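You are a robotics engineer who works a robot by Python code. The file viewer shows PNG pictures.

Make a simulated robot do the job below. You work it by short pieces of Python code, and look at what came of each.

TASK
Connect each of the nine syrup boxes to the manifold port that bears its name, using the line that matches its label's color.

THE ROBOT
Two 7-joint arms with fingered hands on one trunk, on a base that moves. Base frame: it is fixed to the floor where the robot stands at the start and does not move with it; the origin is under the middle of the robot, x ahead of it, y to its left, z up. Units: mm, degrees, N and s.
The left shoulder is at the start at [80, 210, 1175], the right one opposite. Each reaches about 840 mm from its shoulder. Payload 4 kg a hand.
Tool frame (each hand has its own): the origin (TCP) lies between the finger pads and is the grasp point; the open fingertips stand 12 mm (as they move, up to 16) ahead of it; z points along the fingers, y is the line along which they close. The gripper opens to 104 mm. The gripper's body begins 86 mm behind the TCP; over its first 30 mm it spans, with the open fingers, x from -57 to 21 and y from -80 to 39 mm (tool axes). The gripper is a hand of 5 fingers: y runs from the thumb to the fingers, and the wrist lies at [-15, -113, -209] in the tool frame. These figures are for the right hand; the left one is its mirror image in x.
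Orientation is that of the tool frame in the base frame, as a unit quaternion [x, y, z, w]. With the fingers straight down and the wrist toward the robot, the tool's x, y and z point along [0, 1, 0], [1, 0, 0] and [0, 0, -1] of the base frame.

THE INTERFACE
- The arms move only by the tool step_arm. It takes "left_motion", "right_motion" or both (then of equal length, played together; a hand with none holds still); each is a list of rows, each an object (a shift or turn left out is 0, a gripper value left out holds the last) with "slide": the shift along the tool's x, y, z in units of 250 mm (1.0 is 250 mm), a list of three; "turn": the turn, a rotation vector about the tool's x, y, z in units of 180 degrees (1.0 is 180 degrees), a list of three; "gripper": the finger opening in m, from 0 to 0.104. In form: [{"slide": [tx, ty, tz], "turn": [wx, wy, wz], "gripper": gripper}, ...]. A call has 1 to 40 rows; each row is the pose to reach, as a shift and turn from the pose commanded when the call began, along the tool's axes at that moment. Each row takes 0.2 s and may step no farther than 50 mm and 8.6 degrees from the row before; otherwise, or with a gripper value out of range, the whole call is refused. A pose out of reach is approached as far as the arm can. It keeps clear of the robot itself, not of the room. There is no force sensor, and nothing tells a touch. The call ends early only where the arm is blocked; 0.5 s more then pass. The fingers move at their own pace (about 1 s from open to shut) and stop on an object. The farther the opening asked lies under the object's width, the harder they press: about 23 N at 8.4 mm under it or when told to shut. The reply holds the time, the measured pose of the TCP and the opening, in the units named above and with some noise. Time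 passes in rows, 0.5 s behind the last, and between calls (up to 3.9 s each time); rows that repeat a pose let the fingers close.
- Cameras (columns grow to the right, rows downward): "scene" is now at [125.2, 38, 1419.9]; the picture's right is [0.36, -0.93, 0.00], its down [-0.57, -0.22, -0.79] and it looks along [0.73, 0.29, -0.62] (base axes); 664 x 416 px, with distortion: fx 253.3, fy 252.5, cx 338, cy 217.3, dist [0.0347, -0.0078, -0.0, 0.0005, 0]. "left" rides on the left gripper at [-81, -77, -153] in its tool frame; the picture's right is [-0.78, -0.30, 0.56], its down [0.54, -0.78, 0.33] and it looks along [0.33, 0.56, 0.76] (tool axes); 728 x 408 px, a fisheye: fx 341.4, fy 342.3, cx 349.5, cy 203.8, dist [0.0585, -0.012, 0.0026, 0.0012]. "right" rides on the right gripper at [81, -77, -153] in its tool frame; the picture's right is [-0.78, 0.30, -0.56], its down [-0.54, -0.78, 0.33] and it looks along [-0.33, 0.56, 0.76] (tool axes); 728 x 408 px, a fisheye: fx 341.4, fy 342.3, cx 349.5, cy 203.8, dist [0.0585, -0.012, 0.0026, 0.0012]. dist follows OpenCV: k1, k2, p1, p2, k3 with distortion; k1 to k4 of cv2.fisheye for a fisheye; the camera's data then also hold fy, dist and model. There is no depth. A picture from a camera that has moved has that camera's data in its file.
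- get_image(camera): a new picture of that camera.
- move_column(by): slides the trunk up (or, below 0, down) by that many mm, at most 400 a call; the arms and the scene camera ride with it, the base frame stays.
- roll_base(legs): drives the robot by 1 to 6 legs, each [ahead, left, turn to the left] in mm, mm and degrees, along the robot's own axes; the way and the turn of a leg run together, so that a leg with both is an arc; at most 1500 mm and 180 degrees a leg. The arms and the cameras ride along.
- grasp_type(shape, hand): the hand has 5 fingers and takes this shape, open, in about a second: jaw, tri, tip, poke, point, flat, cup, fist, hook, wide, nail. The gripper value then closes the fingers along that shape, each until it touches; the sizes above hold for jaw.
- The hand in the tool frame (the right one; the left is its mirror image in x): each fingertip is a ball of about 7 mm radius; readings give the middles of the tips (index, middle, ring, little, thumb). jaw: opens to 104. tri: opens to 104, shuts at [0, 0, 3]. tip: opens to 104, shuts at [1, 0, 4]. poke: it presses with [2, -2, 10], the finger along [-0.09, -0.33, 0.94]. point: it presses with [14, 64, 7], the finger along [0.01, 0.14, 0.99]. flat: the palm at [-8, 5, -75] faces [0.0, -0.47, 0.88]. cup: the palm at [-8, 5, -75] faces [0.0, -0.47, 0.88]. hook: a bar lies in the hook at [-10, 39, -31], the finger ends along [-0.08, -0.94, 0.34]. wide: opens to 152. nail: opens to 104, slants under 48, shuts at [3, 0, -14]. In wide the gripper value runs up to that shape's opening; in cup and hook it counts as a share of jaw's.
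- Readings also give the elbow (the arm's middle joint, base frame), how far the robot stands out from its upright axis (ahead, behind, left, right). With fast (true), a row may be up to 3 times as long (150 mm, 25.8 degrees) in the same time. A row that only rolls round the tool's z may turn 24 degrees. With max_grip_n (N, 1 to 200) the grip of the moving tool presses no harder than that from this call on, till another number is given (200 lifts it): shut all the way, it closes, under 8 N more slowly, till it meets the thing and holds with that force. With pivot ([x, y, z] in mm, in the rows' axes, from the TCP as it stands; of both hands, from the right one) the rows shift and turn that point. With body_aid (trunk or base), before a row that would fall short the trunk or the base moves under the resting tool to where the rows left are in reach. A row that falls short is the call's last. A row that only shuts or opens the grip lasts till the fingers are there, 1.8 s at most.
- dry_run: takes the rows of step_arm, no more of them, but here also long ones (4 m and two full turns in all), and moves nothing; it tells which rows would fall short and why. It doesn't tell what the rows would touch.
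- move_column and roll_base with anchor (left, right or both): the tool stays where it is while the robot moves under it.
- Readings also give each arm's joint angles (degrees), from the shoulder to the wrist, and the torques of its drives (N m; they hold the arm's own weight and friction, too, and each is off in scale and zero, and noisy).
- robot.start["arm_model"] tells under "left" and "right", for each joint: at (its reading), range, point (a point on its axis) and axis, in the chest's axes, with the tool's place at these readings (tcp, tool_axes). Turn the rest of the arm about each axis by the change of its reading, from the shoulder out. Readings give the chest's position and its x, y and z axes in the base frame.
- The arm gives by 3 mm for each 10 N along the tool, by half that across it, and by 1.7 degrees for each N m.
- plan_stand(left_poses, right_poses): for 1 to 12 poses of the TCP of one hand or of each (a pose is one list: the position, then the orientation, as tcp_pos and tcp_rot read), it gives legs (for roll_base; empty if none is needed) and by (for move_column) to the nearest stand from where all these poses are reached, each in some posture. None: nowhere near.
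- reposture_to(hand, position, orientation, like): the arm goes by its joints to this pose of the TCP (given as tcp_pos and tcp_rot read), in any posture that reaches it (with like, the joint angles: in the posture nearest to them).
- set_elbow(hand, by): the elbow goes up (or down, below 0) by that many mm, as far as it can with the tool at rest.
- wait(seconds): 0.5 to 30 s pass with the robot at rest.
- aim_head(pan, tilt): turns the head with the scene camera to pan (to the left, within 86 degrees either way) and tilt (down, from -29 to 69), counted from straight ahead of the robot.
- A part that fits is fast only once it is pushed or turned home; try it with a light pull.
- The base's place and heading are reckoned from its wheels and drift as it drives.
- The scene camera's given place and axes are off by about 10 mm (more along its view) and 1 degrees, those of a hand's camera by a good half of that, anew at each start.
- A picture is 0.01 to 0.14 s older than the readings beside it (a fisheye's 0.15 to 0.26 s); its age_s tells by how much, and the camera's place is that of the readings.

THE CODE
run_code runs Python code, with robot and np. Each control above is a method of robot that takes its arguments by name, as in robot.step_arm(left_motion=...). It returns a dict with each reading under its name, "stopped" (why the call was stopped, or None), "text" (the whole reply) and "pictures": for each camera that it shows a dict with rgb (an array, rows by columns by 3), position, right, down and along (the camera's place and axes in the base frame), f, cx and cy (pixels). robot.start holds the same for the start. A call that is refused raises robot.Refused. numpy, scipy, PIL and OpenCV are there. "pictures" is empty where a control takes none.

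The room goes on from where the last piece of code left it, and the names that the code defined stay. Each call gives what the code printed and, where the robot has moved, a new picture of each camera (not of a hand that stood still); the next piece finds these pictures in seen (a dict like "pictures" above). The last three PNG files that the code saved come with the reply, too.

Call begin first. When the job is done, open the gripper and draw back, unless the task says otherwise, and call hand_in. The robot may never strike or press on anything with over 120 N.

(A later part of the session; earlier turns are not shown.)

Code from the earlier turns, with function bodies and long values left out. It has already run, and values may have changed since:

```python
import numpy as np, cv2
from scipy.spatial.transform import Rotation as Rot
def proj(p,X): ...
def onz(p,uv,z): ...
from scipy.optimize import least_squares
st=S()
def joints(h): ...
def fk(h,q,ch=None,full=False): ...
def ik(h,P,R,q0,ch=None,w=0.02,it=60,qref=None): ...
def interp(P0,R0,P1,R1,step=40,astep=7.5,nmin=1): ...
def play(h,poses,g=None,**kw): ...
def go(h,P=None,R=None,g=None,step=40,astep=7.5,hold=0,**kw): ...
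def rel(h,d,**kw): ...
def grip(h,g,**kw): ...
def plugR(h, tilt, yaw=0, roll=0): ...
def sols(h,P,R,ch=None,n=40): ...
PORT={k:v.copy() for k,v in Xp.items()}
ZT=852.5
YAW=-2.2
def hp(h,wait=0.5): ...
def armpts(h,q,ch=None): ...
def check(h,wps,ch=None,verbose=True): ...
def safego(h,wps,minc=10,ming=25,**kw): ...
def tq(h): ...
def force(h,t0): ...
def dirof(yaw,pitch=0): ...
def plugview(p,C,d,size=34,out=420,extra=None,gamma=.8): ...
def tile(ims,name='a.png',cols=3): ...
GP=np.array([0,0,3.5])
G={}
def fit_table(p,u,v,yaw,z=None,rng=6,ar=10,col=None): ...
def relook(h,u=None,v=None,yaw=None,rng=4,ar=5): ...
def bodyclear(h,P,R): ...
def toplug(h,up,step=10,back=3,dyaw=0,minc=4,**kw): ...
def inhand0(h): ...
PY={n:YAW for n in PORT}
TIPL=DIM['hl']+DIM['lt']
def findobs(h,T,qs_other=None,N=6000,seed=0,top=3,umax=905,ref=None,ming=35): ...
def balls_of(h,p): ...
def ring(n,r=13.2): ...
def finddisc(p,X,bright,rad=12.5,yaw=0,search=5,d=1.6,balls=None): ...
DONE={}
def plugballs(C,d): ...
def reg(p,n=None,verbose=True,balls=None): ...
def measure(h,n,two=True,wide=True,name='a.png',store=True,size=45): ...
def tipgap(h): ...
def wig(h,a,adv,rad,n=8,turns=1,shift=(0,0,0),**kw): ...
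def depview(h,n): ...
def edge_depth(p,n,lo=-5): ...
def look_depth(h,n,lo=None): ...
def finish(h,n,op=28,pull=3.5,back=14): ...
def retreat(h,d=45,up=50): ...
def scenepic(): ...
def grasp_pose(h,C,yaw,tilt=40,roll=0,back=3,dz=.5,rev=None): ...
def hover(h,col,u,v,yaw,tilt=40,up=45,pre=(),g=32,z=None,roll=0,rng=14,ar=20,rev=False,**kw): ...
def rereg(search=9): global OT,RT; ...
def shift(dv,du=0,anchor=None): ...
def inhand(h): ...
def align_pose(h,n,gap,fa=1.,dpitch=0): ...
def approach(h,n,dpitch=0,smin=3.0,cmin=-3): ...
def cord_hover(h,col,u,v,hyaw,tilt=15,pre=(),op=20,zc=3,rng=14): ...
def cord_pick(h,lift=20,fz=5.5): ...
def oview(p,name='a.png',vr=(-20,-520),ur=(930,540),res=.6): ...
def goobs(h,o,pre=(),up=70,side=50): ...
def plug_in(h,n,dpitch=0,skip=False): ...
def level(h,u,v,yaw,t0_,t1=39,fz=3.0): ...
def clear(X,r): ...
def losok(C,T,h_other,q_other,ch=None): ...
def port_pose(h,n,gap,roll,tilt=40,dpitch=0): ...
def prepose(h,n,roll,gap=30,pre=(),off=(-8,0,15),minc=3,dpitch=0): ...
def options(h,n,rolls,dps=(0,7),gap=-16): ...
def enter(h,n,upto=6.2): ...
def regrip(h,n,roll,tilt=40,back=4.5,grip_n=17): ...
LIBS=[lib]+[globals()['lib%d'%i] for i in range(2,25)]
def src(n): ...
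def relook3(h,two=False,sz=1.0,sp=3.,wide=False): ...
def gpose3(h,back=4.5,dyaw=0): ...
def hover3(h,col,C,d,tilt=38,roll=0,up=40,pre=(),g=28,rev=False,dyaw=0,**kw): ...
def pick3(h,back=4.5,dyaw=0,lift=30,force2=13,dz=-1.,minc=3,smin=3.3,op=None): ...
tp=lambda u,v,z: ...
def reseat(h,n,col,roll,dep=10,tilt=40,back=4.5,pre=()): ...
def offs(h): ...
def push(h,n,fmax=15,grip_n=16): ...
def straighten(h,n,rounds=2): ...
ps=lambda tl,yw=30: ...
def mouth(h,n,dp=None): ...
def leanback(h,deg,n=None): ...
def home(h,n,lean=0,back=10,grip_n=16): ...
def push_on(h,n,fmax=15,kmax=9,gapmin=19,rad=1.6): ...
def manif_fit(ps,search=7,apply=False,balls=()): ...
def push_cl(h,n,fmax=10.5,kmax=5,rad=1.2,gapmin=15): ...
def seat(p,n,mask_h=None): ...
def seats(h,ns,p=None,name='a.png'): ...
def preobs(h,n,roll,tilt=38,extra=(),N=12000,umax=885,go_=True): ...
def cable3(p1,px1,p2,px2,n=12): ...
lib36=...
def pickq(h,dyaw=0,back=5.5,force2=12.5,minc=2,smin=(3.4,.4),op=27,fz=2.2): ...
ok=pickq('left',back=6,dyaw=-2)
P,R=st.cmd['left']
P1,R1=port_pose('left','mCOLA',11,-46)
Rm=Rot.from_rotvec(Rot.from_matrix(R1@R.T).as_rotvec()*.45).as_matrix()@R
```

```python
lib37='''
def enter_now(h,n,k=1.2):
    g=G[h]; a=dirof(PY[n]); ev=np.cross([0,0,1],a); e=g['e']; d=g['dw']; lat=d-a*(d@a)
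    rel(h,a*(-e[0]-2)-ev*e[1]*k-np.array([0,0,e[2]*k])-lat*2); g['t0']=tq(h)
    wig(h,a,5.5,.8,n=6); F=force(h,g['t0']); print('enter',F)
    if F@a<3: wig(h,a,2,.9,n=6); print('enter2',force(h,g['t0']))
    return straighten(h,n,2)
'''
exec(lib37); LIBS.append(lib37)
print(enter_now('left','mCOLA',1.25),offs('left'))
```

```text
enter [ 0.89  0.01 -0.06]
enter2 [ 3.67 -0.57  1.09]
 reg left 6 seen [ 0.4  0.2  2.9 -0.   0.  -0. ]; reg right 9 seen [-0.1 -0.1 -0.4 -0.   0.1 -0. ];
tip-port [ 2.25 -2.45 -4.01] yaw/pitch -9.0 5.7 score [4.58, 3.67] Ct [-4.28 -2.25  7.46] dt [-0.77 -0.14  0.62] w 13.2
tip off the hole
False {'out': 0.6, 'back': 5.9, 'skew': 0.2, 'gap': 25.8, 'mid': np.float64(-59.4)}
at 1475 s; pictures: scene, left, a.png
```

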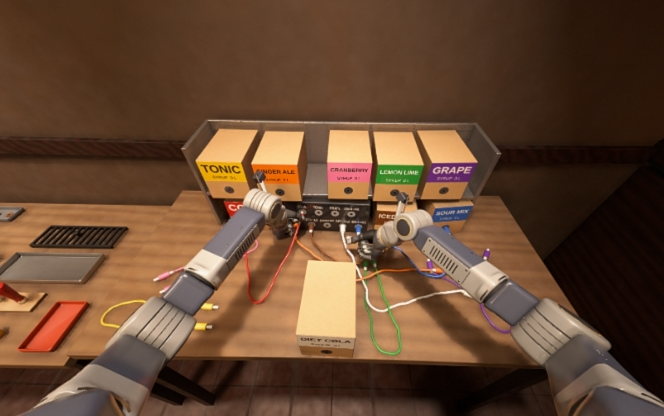

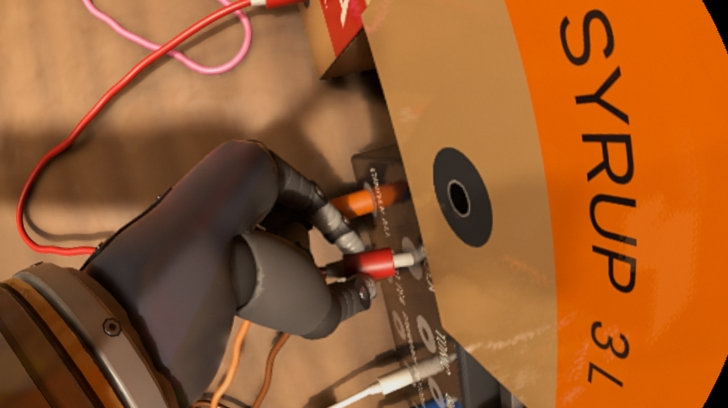

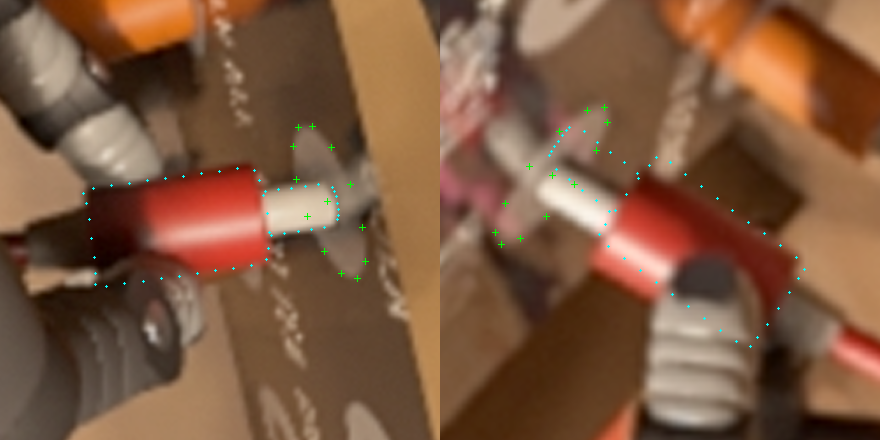

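```python
measure('left','mCOLA',wide=True,size=36); print(offs('left'),force('left',G['left']['t0']))
```

```text
reg left 6 seen [ 0.5 -0.1  3.4 -0.   0.1 -0. ]; reg right 9 seen [-0.4 -0.1 -0.3  0.   0.2  0. ];
tip-port [ 1.95 -0.19  2.06] yaw/pitch -5.7 15.7 score [4.68, 4.29] Ct [-5.5  -2.89  6.32] dt [-0.85 -0.23  0.47] w 13.1
{'out': 1.2, 'back': 6.1, 'skew': -5.0, 'gap': 25.4, 'mid': np.float64(-59.4)} [ 4.35 -0.58  0.59]
at 1475 s; pictures: scene, a.png
```

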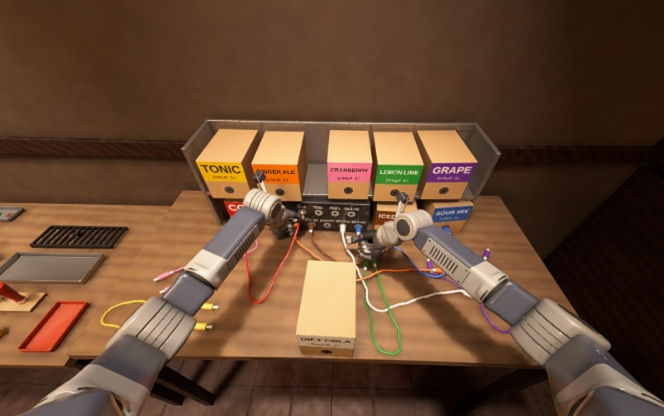

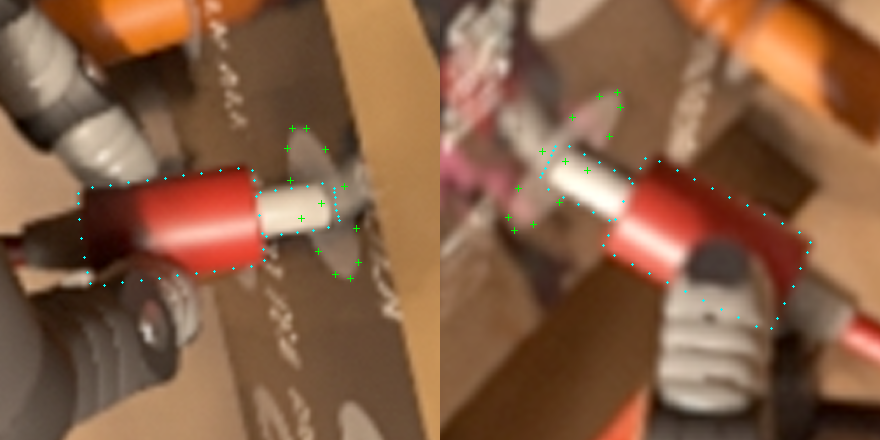

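```python
lib38='''
def swing(h,n,fa=.5,lean=4,push=4.0,over=1.05):
    g=G[h]; a=dirof(PY[n]); d=g['dw']; F=force(h,g['t0']); P,R=st.cmd[h]; ev=np.cross([0,0,1],a); ez=np.array([0,0,1.])
    lever=(g['Ct']+g['dt']*TIPL-GP)@g['dt']; rv=Rot.align_vectors([a],[d])[0].as_rotvec(); y=R[:,1]; rs=(rv-y*(rv@y))*fa; s_=1 if h=='right' else -1
    piv=P+R@GP; sh=(d-a)*lever*over+a*float(np.clip((push-F@a)/2,-1,2)+.5); ps=[]; N=8
    for k in range(1,N+1):
        r=Rot.from_rotvec(rs*k/N).as_matrix()@Rot.from_rotvec(y*np.radians(lean)*s_*k/N).as_matrix()@R
        ps.append((piv+sh*k/N+.5*(np.cos(k*np.pi/2)*ev+np.sin(k*np.pi/2)*ez)*(k<N)-r@GP,r))
    c=bodyclear(h,*ps[-1]); print('swing clearance',c[0])
    if c[0][0]<0 or c[1]>1: raise RuntimeError('clearance')
    play(h,ps); pv=g['Ct']-g['dt']*((g['Ct']-GP)@g['dt']); b=(g['Ct']-pv)@g['dt']; g['dt']=ps[-1][1].T@a; g['Ct']=pv+b*g['dt']
    F=force(h,g['t0']); dd=look_depth(h,n); print('swung',F,dd); tile([depview(h,n)]); return dd
'''
exec(lib38); LIBS.append(lib38)
dd=swing('left','mCOLA',fa=.5,lean=5)
measure('left','mCOLA',wide=False,size=36); print(offs('left'))
```

```text
swing clearance (22.362984226929484, 'GINGER', 6)
swung [0.84 1.   3.08] (4.2, 50.4, 2.4)
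 reg left 5 seen [ 0.3  0.7  0.4 -0.   0.2 -0.2]; reg right 9 seen [ 0.1 -0.1 -0.5 -0.   0.1 -0. ];
tip-port [3.58 0.11 2.1 ] yaw/pitch -0.1 -1.0 score [4.4, 4.15] Ct [-4.99 -1.04  9.33] dt [-0.74 -0.08  0.67] w 12.8
{'out': 2.0, 'back': 6.7, 'skew': -5.7, 'gap': 24.7, 'mid': np.float64(-59.4)}
at 1479 s; pictures: scene, left, a.png
```

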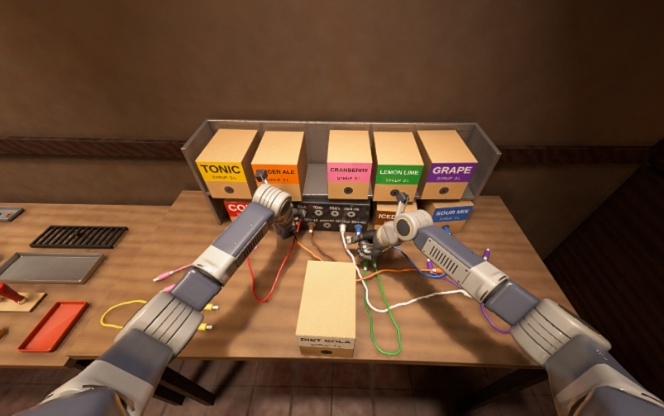

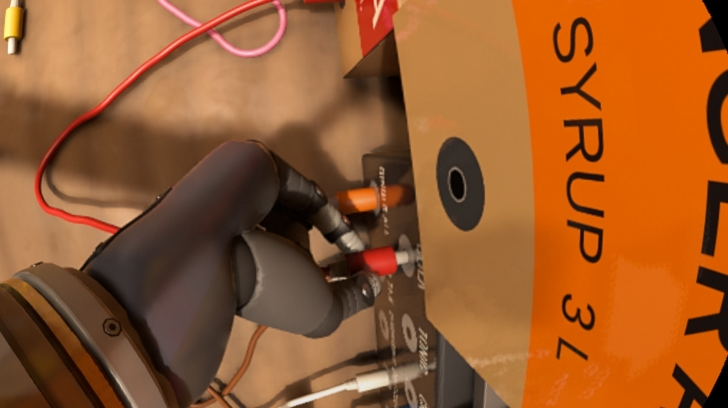

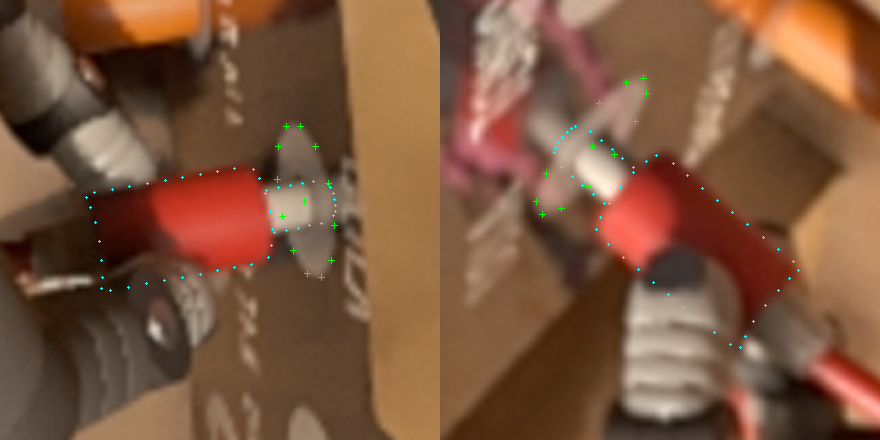

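```python
G['left']['dep']=4.2
print(home('left','mCOLA',grip_n=15)); print(DONE)
```

```text
[ 1.86 -0.18  2.24] (6.9, 52.1, 7.9)
clearance (7.300380080951754, 'GINGER', 6)
0 [2.3 0.1 2.7] (7.8, 52.6, 9.3) 24.4 0.3
1 [ 6.8 -0.7  1.7] (8.5, 49.0, 10.7) 23.5 -0.7
2 [ 6.7 -1.   0.6] (11.5, 43.7, 14.9) 24.0 -0.6
3 [ 7.7 -0.3  1.4] (12.8, 29.6, 16.8) 24.4 -0.7
seat [10.33  1.03  1.99]
pull [-4.2   2.31  1.87] depth (13.2, 26.8, 14.8)
free depth (13.0, 29.3, 4.6)
True
{'COLA': 'red', 'mICED': 'brown', 'ICED': 'brown', 'SOUR': 'blue', 'mSOUR': 'blue', 'mDIET': 'white', 'mGINGER': 'orange', 'mCOLA': 'red'}
at 1500 s; pictures: scene, left, a.png
```

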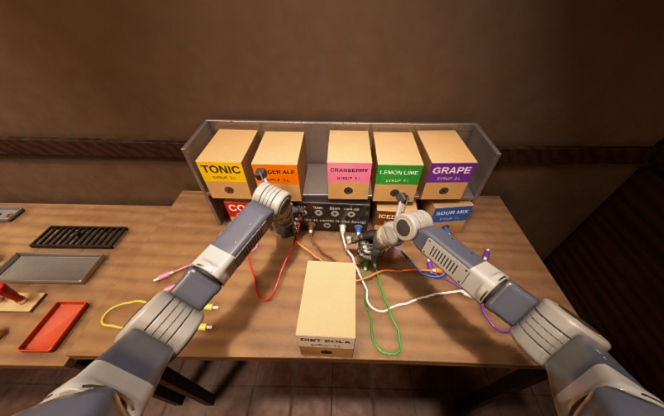

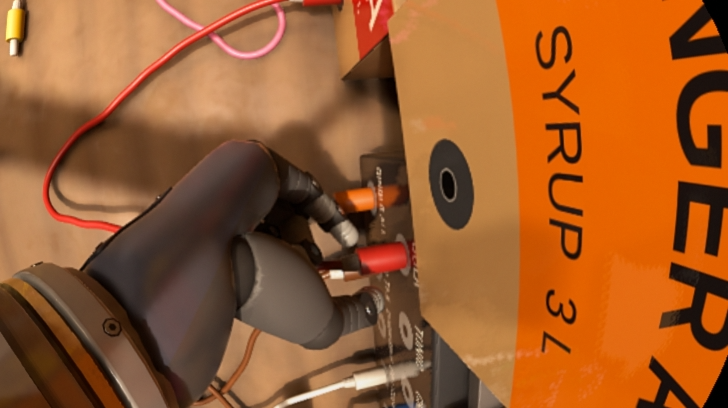

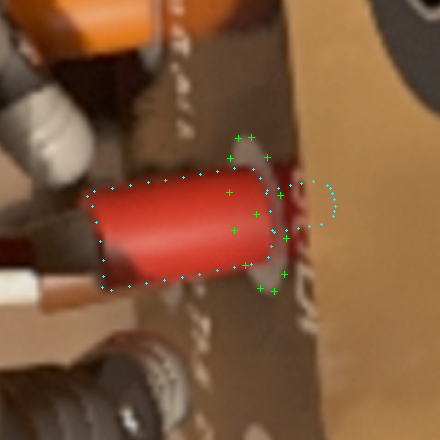

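```python
t0=tq('left'); print(retreat('left')); P,R=st.cmd['left']
print(safego('left',[(P+[-30,120,30],plugR('left',36,-45,-10))]))
p=scenepic(); oview(p,'b.png',vr=(700,-100),ur=(1000,560),res=.6)
im=hover('left','yellow',700,402,-93,tilt=38,up=50,g=27,rng=10,ar=10); tile([im])
```

```text
left clear (12, 'manif', 1) gap 143 ikerr 0.0 marg 27 q [ 25.  53. -51.  77.  29. -86. 145.] OK
True
left clear (46, 'GINGER', 0) gap 174 ikerr 0.0 marg 30 q [ 53.  57. -64.  88.  38. -71.  82.] OK
True
left clear (50, 'table', 5) gap 278 ikerr 0.0 marg 10 q [ 97.  40. -77.  77.  88. -71. -23.] OK
plug [698.65 407.38 860.5 ] -96.4 score [4.83 1.08] tool-cmd [ 0.55  3.24 -0.86] [-0.15  1.49 -0.76]
at 1507 s; pictures: scene, left, b.png, a.png
```

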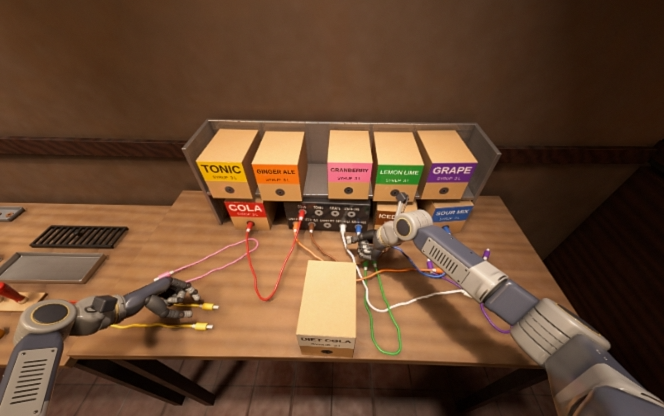

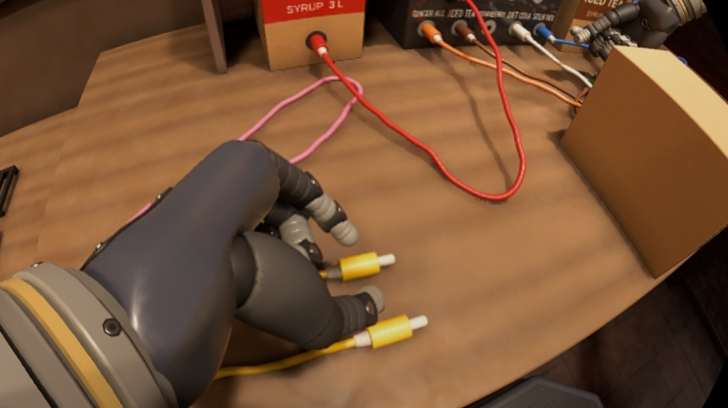

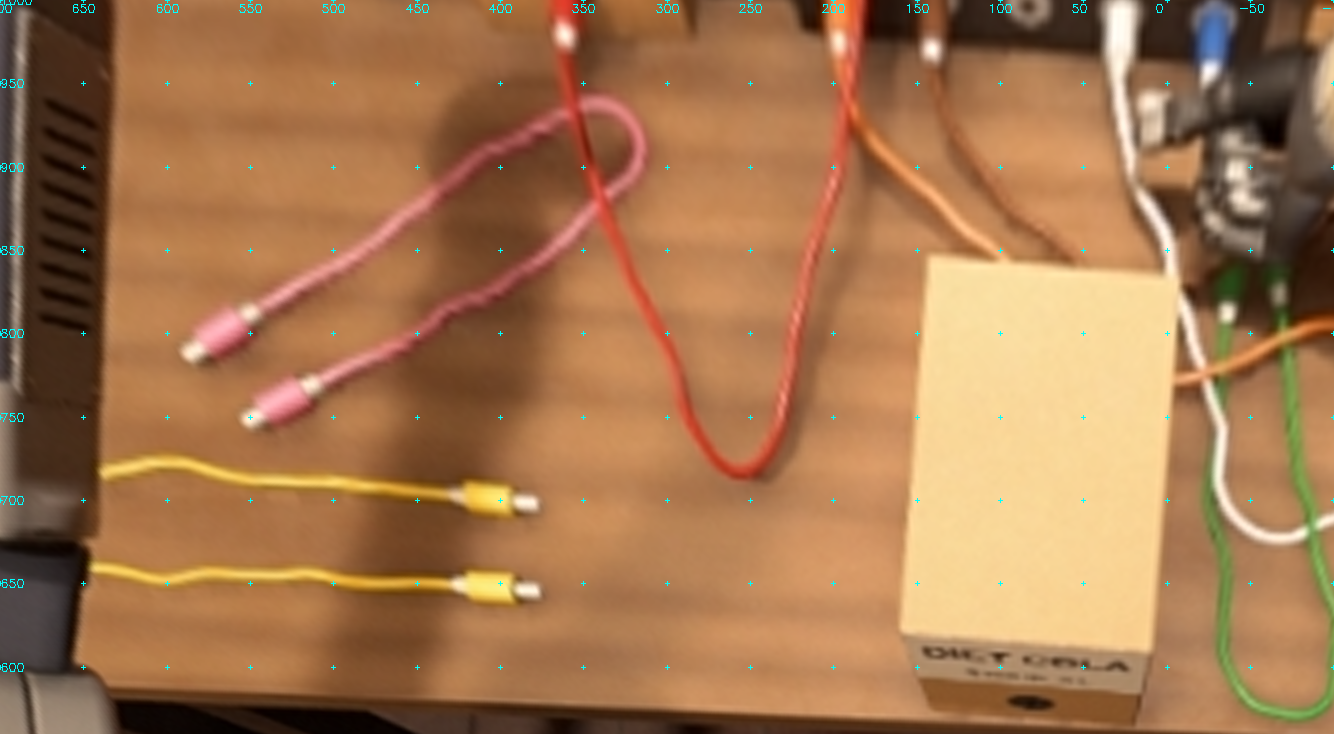

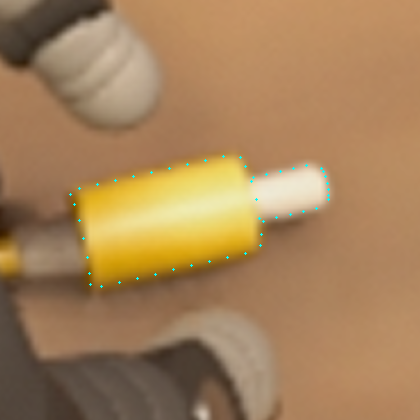

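```python
lib39='''
def preobs(h,n,roll,tilt=38,extra=(),N=12000,umax=885,q0=None):
    oth='left' if h=='right' else 'right'; R=plugR(h,tilt,PY[n],roll); a=dirof(PY[n]); qs=[]; q=joints(h) if q0 is None else q0; P0,R0=fk(h,q)
    for p_,r_ in interp(P0,R0,PORT[n]-a*60,R,25,6): q,e=ik(h,p_,r_,q)
    for gap in (20,-16):
        P=PORT[n]-a*(gap+TIPL+5)-R@GP; q,e=ik(h,P,R,q); qs.append(q); X,r=armpts(h,q); print(gap,q.round(),round(e,1),clear(X[7:],r[7:]))
    return findobs(oth,PORT[n]+[-20,0,0],qs+list(extra),N=N,umax=umax,top=3)
'''
exec(lib39); LIBS.append(lib39)
out=preobs('left','TONIC',-62)
P,R=st.cmd['right']; print(goobs('right',out[0],pre=[(P+[-10,-10,90],R)],up=30,side=30))
p=reg(hp('right'),'TONIC'); tile([plugview(p,PORT['TONIC']-dirof(YAW)*30,dirof(YAW),size=70,extra=ring('TONIC'))])
```

```text
20 [ 51.  66. -63.  59.  73. -69. 116.] 0.1 (60.32682179132405, 'TONIC', 0)
-16 [ 43.  69. -61.  47.  75. -67. 112.] 0.0 (24.3470652316347, 'TONIC', 0)
264 P [856. 348. 958.] cam [ 849.  204. 1070.] q [-26.  62. -66.  27.  71. -24. 135.] 36 diet 36
265 P [818. 325. 979.] cam [ 845.  201. 1110.] q [-17.  63. -68.  41.  72. -42. 128.] 53 diet 61
271 P [842. 299. 998.] cam [ 879.  187. 1137.] q [-16.  68. -65.  35.  77. -51. 119.] 47 GINGER 61
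right clear (21, 'diet', 9) gap 119 ikerr 0.1 marg 25 q [-26.  61. -63.  27.  69. -25. 134.] OK
True
 reg right 2 seen [ 0.8 -0.  -1.9  0.   0.   0. ];
at 1510 s; pictures: scene, right, a.png
```

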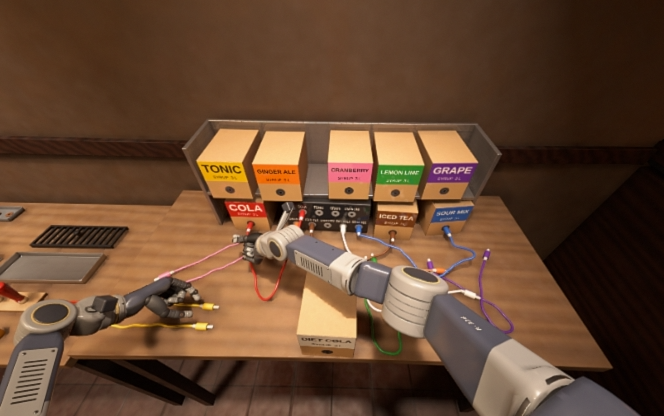

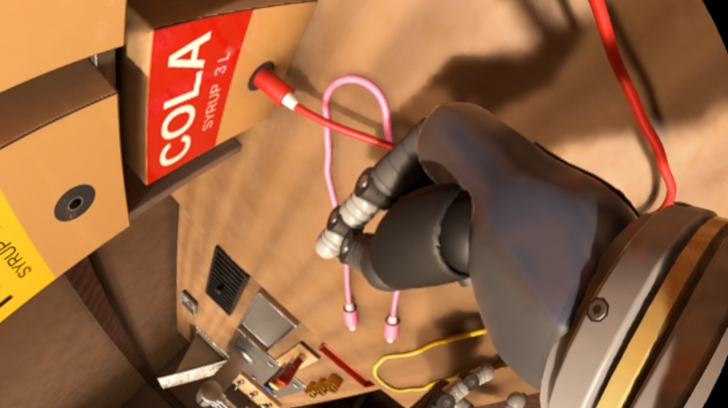

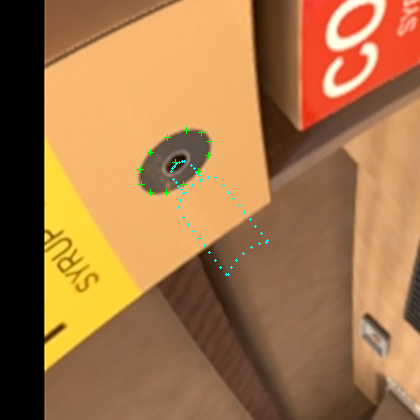

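```python
P,R=st.cmd['right']; print(safego('right',[(P+[0,-70,25],R)]))
relook('left'); ok=pickq('left',back=6,force2=11.5); P,R=st.cmd['left']; g=G['left']
P1,R1=port_pose('left','TONIC',14,-62); rv=Rot.from_matrix(R1@R.T).as_rotvec(); Rm=lambda k:Rot.from_rotvec(rv*k).as_matrix()@R
if ok and safego('left',[(P+[5,0,25],R),(np.array([790,410,960.]),Rm(.45)),(P1+[-25,8,-5],R1),(P1,R1)],minc=0,step=22,astep=7.5):
    measure('left','TONIC'); print(offs('left'))
```

```text
right clear (19, 'diet', 10) gap 139 ikerr 0.0 marg 30 q [ -7.  56. -68.  50.  60. -32. 142.] OK
True
plug [698.72 406.91 860.5 ] -96.8 score [4.89 1.06] tool-cmd [ 0.7   3.17 -0.79] [-0.09  1.36 -0.66]
plug [699.59 405.52 860.5 ] -96.4 score [4.63 0.92] tool-cmd [ 1.01  1.23 -1.37] [-0.42  2.13 -0.24]
plug [698.96 406.39 860.5 ] -96.5 score [4.47 0.92] tool-cmd [-0.01  2.03  1.59] [-0.86  1.45  0.17]
F [ 0.93 -0.76 -2.49] tips above axis -0.5 back 5.9 Ct [-4.94  0.42  6.72]
gaps 30.5 {'out': 0.0, 'back': 5.6, 'skew': 2.4, 'gap': 25.9, 'mid': np.float64(-55.9)}
left clear (15, 'table', 5) gap 77 ikerr 0.3 marg 20 q [ 51.  67. -66.  58.  76. -67. 116.] OK
 reg left 6 seen [-1.2  2.   0.8  0.1  0.2 -0.1]; reg right 3 seen [ 0.1  0.2 -1.5 -0.2 -0.1 -0.1];
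tip-port [-13.73  -4.19   1.4 ] yaw/pitch -2.9 5.9 score [4.29, 4.46] Ct [-4.08 -2.66  9.05] dt [-0.78 -0.11  0.61] w 7.4
{'out': 1.4, 'back': 5.6, 'skew': -2.7, 'gap': 25.4, 'mid': np.float64(-57.5)}
at 1524 s; pictures: scene, right, left, a.png
```

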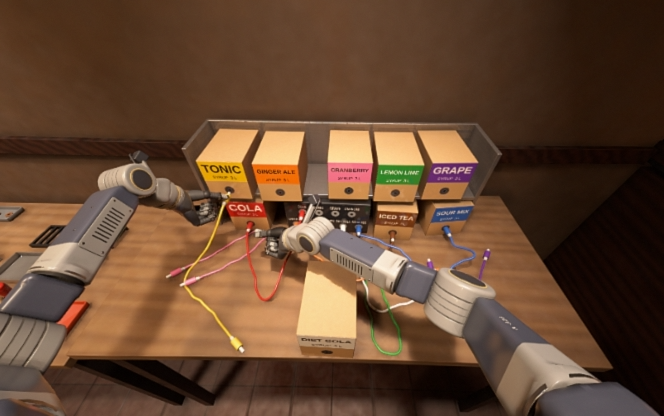

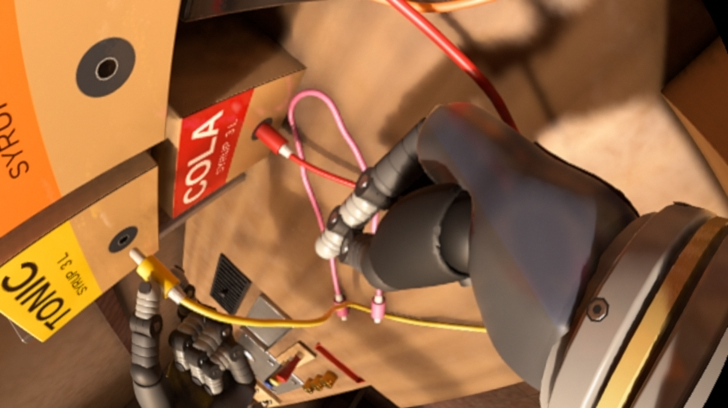

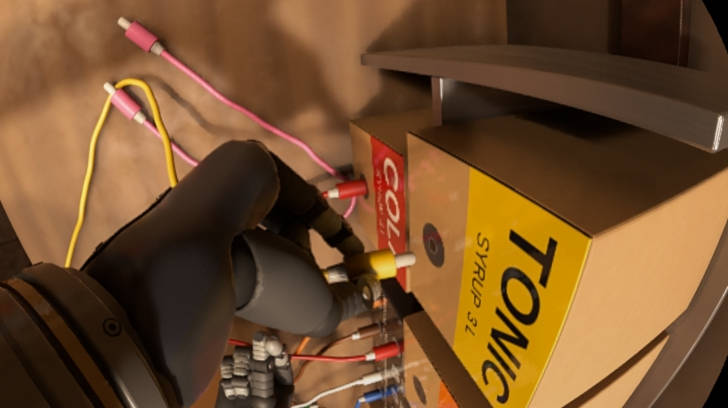

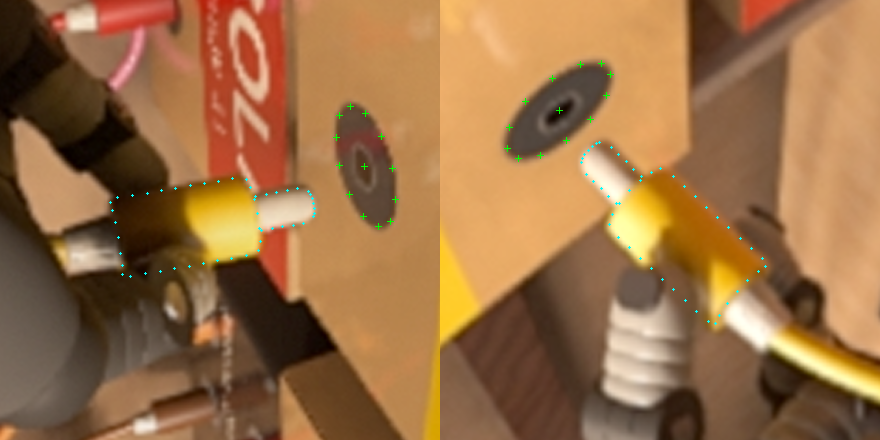

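```python
lib40='''
def dock(h,n,fa=1.,bz=.6):
    g=G[h]; a=dirof(PY[n]); ev=np.cross([0,0,1],a); ez=np.array([0,0,1.])
    for f_ in (fa,fa*.5,0.):
        P,R=align_pose(h,n,5.5,f_); c=bodyclear(h,P+a*22,R)
        if c[0][0]>1 and c[1]<1: break
    ok,c2,gp=check(h,[(P,R),(P+a*9,R)],verbose=False); print('turn share',f_,'final clearance',c[0],round(gp))
    if not ok or c2<-1 or gp<15: raise RuntimeError('clearance')
    go(h,P+ez*bz,R,step=7,astep=4)
    for it in range(4):
        measure(h,n,wide=False,size=36,name=None)
        if min(g['s2'])<3.7: measure(h,n,wide=True,size=36,name=None)
        if min(g['s2'])<3 or tipgap(h)<21: tile(g['ims']); print('lost'); return False
        e=g['e']-[0,0,bz]
        if np.hypot(*e[1:])<(1.3 if it==0 else 2.2): break
        rel(h,a*(-e[0]-3.5)-(ev*e[1]+ez*e[2])*1.1)
    else: tile(g['ims']); print('not aligned'); return False
    ims=list(g['ims']); d=g['dw']; lat=d-a*(d@a)
    rel(h,a*(-e[0]-2)-(ev*e[1]+ez*e[2])*1.1-lat*2); g['t0']=tq(h)
    wig(h,a,5.5,.8,n=6); F=force(h,g['t0']); print('enter',F)
    if F@a<2.5: wig(h,a,2,.9,n=6); print('enter2',force(h,g['t0']))
    for it in range(2):
        measure(h,n,wide=True,size=36,name=None); e=g['e']; g['dep']=e[0]; an=np.hypot(*g['ea'])
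        if min(g['s2'])<3 or np.hypot(e[1],e[2]-1.2)>3.2 or e[0]<.7: tile(ims+g['ims'],cols=4); print('not in the mouth'); return False
        if an<4.5 and e[0]>3: break
        dd=swing(h,n,fa=.5,lean=min(5,an/3)); g['dep']=dd[0]
        if dd[0]>=4: break
    tile(ims+g['ims'],cols=4); print(offs(h)); return g['dep']>=3
'''
exec(lib40); LIBS.append(lib40)
ok=dock('left','TONIC'); print(ok)
```

```text
turn share 1.0 final clearance (20.889308923792214, 'TONIC', 0) 86
 reg left 3 seen [-0.2  0.6 -0.2 -0.1  0.2 -0.1]; reg right 3 seen [-0.   0.2 -1.3 -0.1 -0.1 -0.1];
tip-port [-6.65 -1.39  0.51] yaw/pitch -1.1 0.6 score [3.94, 4.26] Ct [-3.64 -2.17  9.9 ] dt [-0.77 -0.13  0.62] w 7.4
 reg left 3 seen [-0.5  1.8  1.5 -0.1  0.1 -0.1]; reg right 3 seen [-0.2  0.1 -1.4 -0.1 -0.  -0.1];
tip-port [-3.26 -0.15  1.02] yaw/pitch -1.9 0.8 score [4.08, 4.48] Ct [-4.21 -2.58  8.62] dt [-0.77 -0.13  0.63] w 7.4
enter [ 2.11  0.03 -0.11]
enter2 [ 3.6  -0.04 -0.51]
 reg left 4 seen [-1.2  0.8  1.5  0.   0.1 -0.1]; reg right 3 seen [ 0.1  0.3 -1.5 -0.1 -0.1 -0. ];
tip-port [ 4.32 -0.87  0.8 ] yaw/pitch -3.1 2.1 score [3.82, 4.23] Ct [-3.81 -2.68  7.42] dt [-0.76 -0.16  0.63] w 9.7
{'out': 1.4, 'back': 5.3, 'skew': -6.4, 'gap': 24.6, 'mid': np.float64(-58.0)}
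True
at 1532 s; pictures: scene, left, a.png
```

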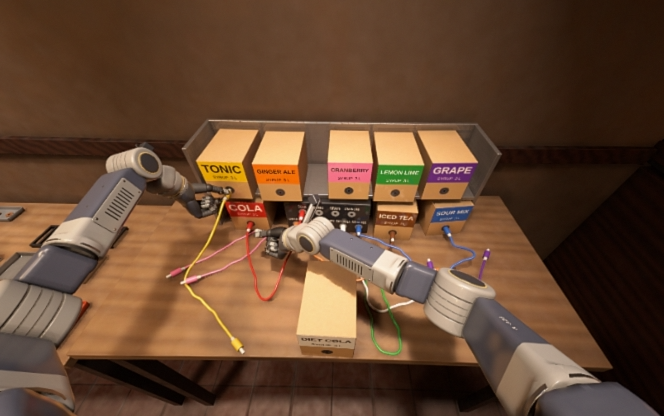

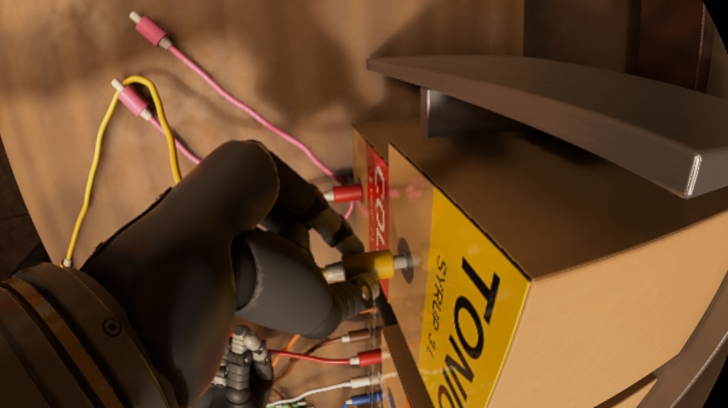

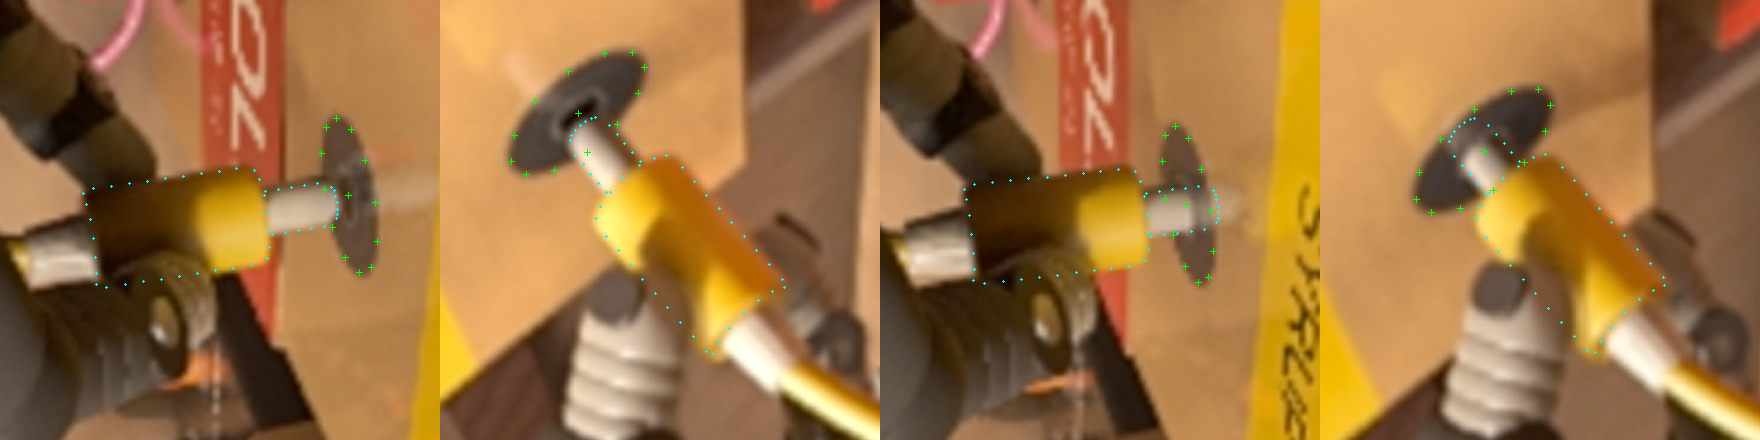

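```python
rel('left',[0,-1.6,1.6])
print(home('left','TONIC',grip_n=14)); print(DONE)
```

```text
[ 3.36 -0.52 -0.02] (6.6, 38.4, 5.8)
clearance (15.332991975589266, 'TONIC', 0)
0 [ 7.5 -0.9  0.6] (8.3, 34.2, 8.1) 24.6 0.2
1 [ 9.8 -0.4 -1.1] (9.0, 37.4, 10.1) 24.2 -1.3
2 [ 8.1 -0.2  0.9] (12.0, 49.3, 12.0) 23.6 0.3
3 [8.4 0.4 0.8] (3.8, 29.5, 14.0) 23.6 0.3
4 [14.6 -1.   1.7] (4.5, 32.3, 15.8) 25.2 -0.9
5 [13.8 -1.  -0.2] (4.8, 31.6, 15.7) 25.5 0.8
6 [12.9 -0.5  0.7] (5.2, 32.0, 15.8) 25.0 0.1
7 [14.7  0.6  0.9] (6.2, 29.0, 17.5) 26.1 -0.5
8 [12.  -0.1  1.2] (6.5, 31.2, 17.4) 25.4 0.6
False
{'COLA': 'red', 'mICED': 'brown', 'ICED': 'brown', 'SOUR': 'blue', 'mSOUR': 'blue', 'mDIET': 'white', 'mGINGER': 'orange', 'mCOLA': 'red'}
at 1559 s; pictures: scene, left, a.png
```

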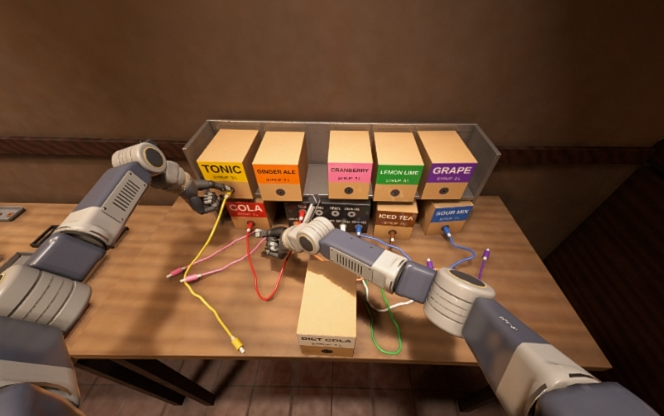

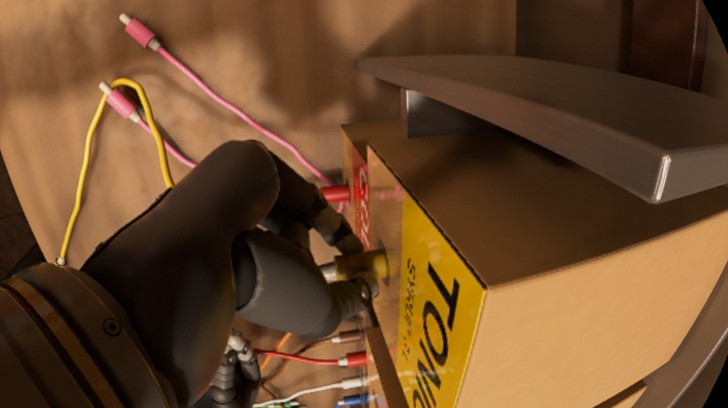

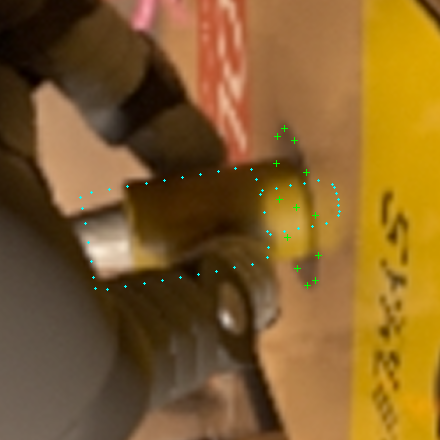

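```python
lib41='''
def look_depth(h,n,lo=None):
    g=G[h]; p=hp(h); a=dirof(PY[n]); B=list(balls_of(h,p))+plugballs(PORT[n]-a*17,a)
    p=reg(p,n,verbose=False,balls=B); P,R=p['T']; g['kin']=float(round((P+R@(g['Ct']+g['dt']*TIPL)-PORT[n])@a,1))
    lo=max(g.get('depmax',0)-3,lo if lo is not None else min(3,g['kin']-7)); dep,s_=edge_depth(p,n,lo)
    g['pd']=p; g['dep']=dep
    if dep>=7 and g['kin']>dep-3: g['depmax']=min(12,max(g.get('depmax',0),dep))
    return round(dep,1),s_,g['kin']
def relocate(n,ps,search=5,B=()):
    ob=[]; a=dirof(PY[n]); B=np.array(list(B)+plugballs(PORT[n]-a*16,a))
    for p in ps:
        d=finddisc(p,PORT[n],n[0]=='m',rad=13.2,yaw=PY[n],search=search,d=1.6,balls=B)
        if d and d['m']>.08: ob.append((p,d['uv']))
    if len(ob)<2: print('relocate: seen in',len(ob)); return None
    so=least_squares(lambda x:np.r_[np.concatenate([proj(p,PORT[n]+x)-uv for p,uv in ob]),x*[.02,.1,.3]],np.zeros(3)); print(n,'moved',so.x); return so.x
'''
exec(lib41); LIBS.append(lib41)
g=G['left']; g['depmax']=12; a=dirof(PY['TONIC'])
pr=hp('right'); i0=plugview(pr,PORT['TONIC']-a*14,a,size=36,out=440,extra=ring('TONIC'))
print(finish('left','TONIC',back=12)); pl=hp('left'); pr=hp('right',0)
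x=relocate('TONIC',[pl,pr],B=list(balls_of('left',pl)))
tile([i0]+[plugview(p,PORT['TONIC']-a*14,a,size=36,out=440,extra=ring('TONIC')) for p in (pl,pr)])
```

```text
pull [-4.8  -0.48  0.68] depth (12.8, 27.1, 12.7)
free depth (12.8, 43.5, 1.9)
True
TONIC moved [ 0.93  0.4  -0.77]
at 1566 s; pictures: scene, left, a.png
```

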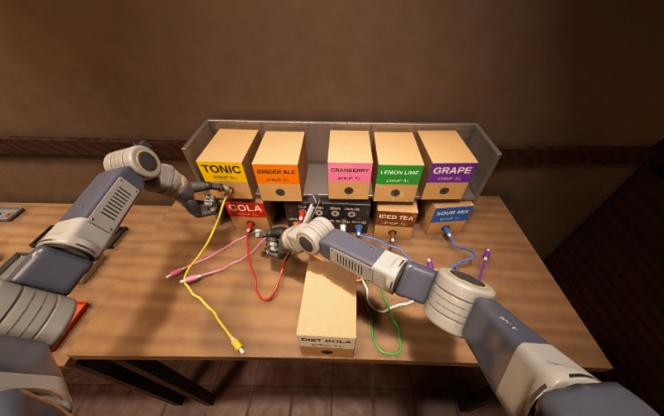

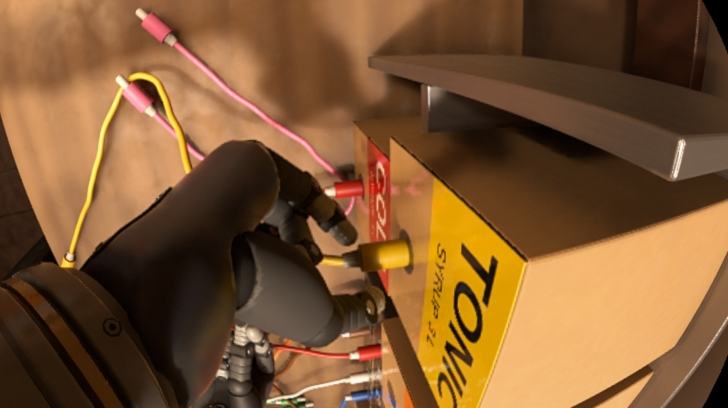

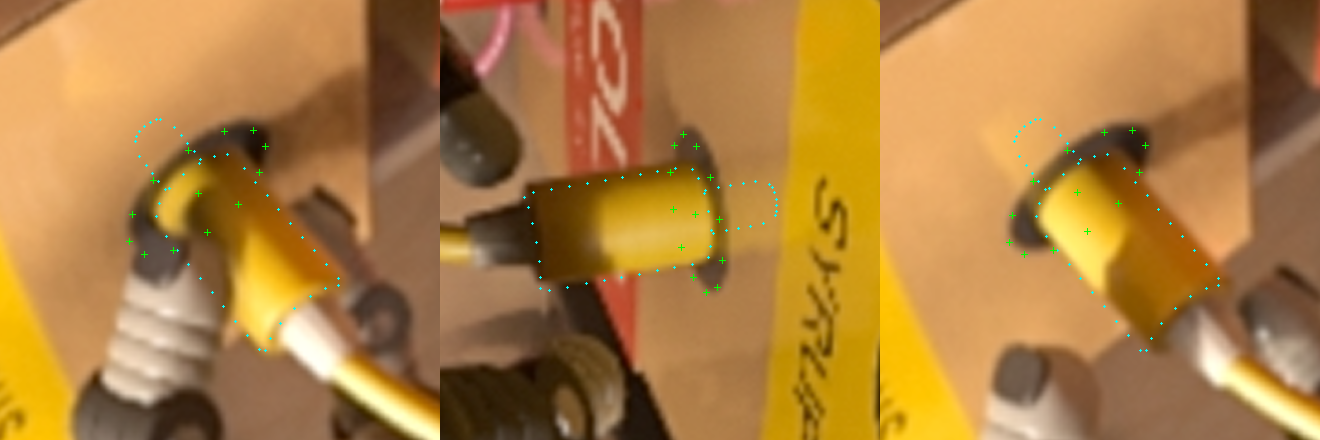

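```python
PORT['TONIC']=PORT['TONIC']+[.9,.3,0]
print(retreat('left')); P,R=st.cmd['right']; print(safego('right',[(P+[0,-150,70],R)]))
p=scenepic(); oview(p,'b.png',vr=(650,100),ur=(1000,560),res=.5)
c0=onz(p,(237,346),ZT+8); C,y,s_=fit_table(p,c0[0],c0[1],-135,None,10,25,'yellow'); print(C,y,s_)
P,R=grasp_pose('left',C,y,38,rev=False); sols('left',P,R); print(joints('left').round())
```

```text
left clear (25, 'TONIC', 1) gap 107 ikerr 0.0 marg 34 q [ 54.  77. -63.  60.  80. -81. 122.] OK
True
right clear (20, 'diet', 10) gap 156 ikerr 0.0 marg 29 q [ 22.  55. -70.  76.  65. -48. 135.] OK
True
[601.1  302.74 860.5 ] -133.83380194453986 (np.float64(5.12294313838229), np.float32(1.149776))
1 [-100.  -65.   61.   74.  -49.   60.  123.] [ 368.  538. 1175.]
1 [-100.  -65.   61.   74.  131.  -60.  -57.] [ 369.  538. 1175.]
26 [  81.   64. -117.   74.  -52.   61.  124.] [ 364.  535. 1168.]
1 [  64.   82. -146.   74.   -3.   50.   97.] [ 461.  535. 1270.]
9 [-96. -57.  71.  74. 116. -68. -51.] [ 344.  518. 1133.]
18 [ 83.  27. -66.  74.  74. -97. -49.] [ 335.  393. 1022.]
9 [ -98.  -26.  115.   74. -107.   98.  131.] [ 336.  389. 1020.]
1 [-106.  -21.  130.   74.   65. -104.  -51.] [ 348.  359. 1009.]
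9 [  69.   19.  -42.   74.   62. -106.  -52.] [ 354.  348. 1005.]
1 [ 14.  82. 146.  74.  89.  85.  58.] [ 629.  320. 1269.]
1 [  14.   82.  146.   74.  -91.  -85. -122.] [ 629.  320. 1269.]
12 [  7.  77. 135.  74. 101.  94.  59.] [ 630.  279. 1237.]
15 [   5.   75.  132.   74.  -76.  -96. -120.] [ 628.  269. 1227.]
[ 54.  76. -62.  60.  79. -81. 122.]
at 1570 s; pictures: scene, right, left, b.png
```

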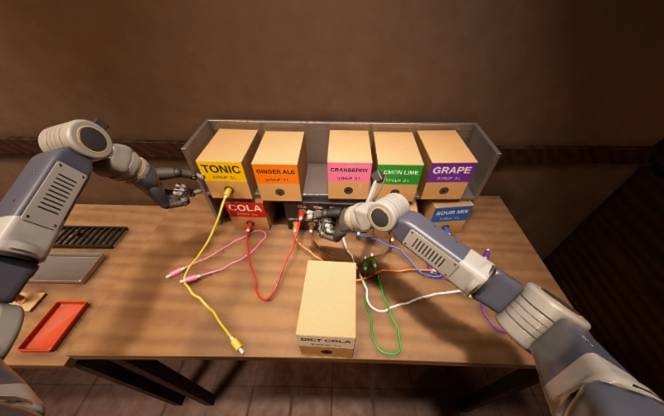

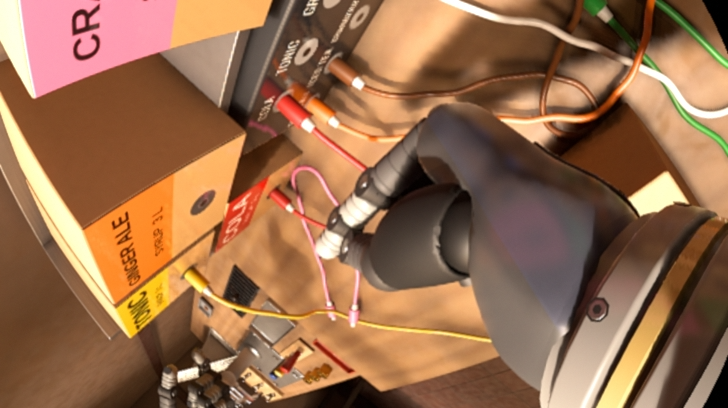

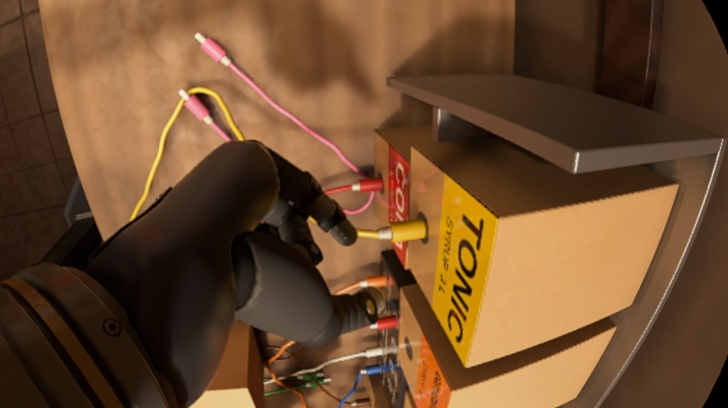

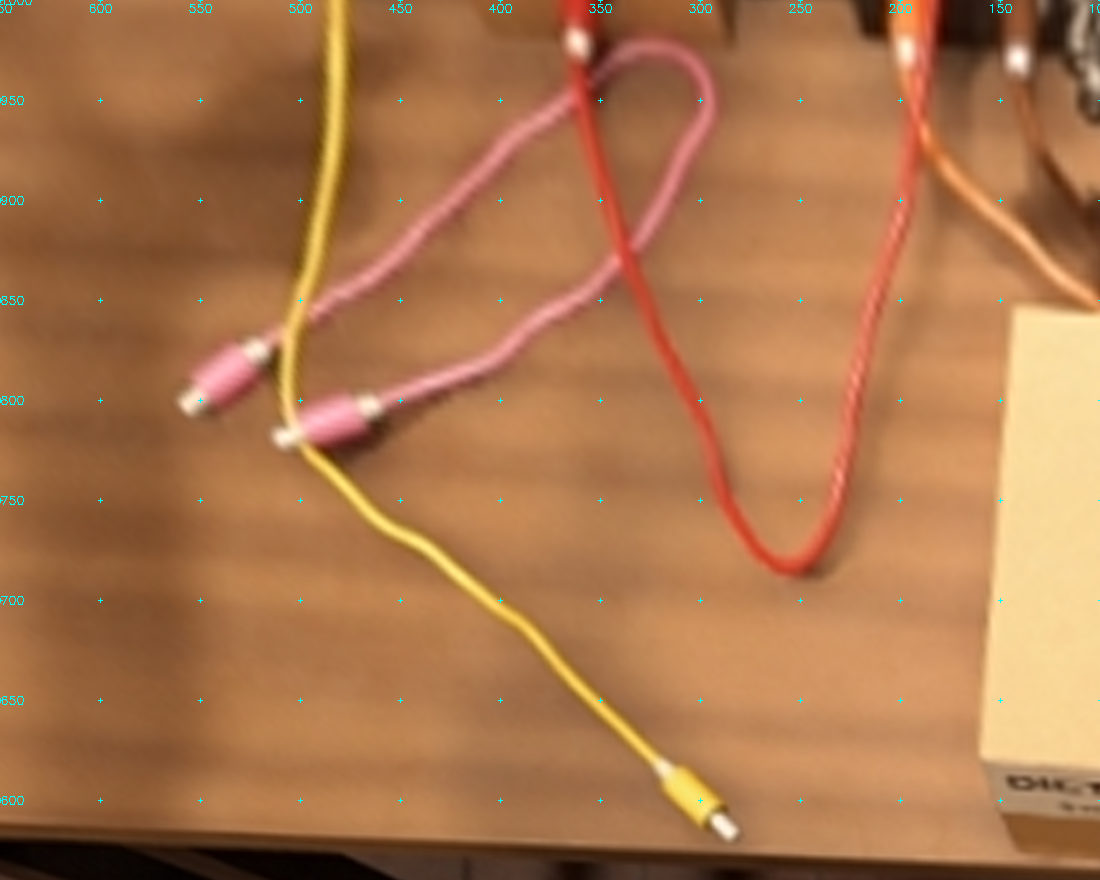

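```python
P,R=st.cmd['left']
pre=[(P+[-60,20,20],R),(np.array([720,420,1090.]),plugR('left',38,-50,-20)),(np.array([640,360,1000.]),plugR('left',38,-100,0))]
im=hover('left','yellow',601,303,-134,tilt=38,up=50,g=27,rng=10,ar=10,pre=pre); tile([im])
out=preobs('left','mTONIC',-35,q0=np.array([22,49,-54,63,31,-66,134.]))
P,R=st.cmd['right']; print(goobs('right',out[0],up=60,side=20))
```

```text
left clear (50, 'table', 5) gap 264 ikerr 0.3 marg 3 q [ 91.  46. -88.  80.  97. -88. -43.] OK
plug [600.83 303.7  860.5 ] -134.6 score [4.92 1.07] tool-cmd [ 2.56 -0.39  0.85] [ 2.09 -0.13  0.64]
20 [ 10.  52. -58.  61.  19. -74. 150.] 0.1 (49.88343683377933, 'GINGER', 6)
-16 [  5.  57. -56.  49.  22. -69. 147.] 0.0 (14.698524199045082, 'GINGER', 6)
324 P [871.  20. 912.] cam [ 868.  -58. 1076.] q [ 27.  55. -79.  59.  69. -46.  90.] 29 table 77
329 P [880.  38. 947.] cam [ 875.  -95. 1072.] q [ 27.  47. -66.  58.  80. -45.  89.] 45 icedL 43
342 P [887.  58. 928.] cam [ 842.  -50. 1067.] q [ 26.  46. -73.  58.  77. -27.  70.] 29 table 42
right clear (28, 'icedL', 3) gap 280 ikerr 0.0 marg 44 q [ 27.  55. -79.  59.  69. -46.  90.] OK
True
at 1577 s; pictures: scene, right, left, a.png
```

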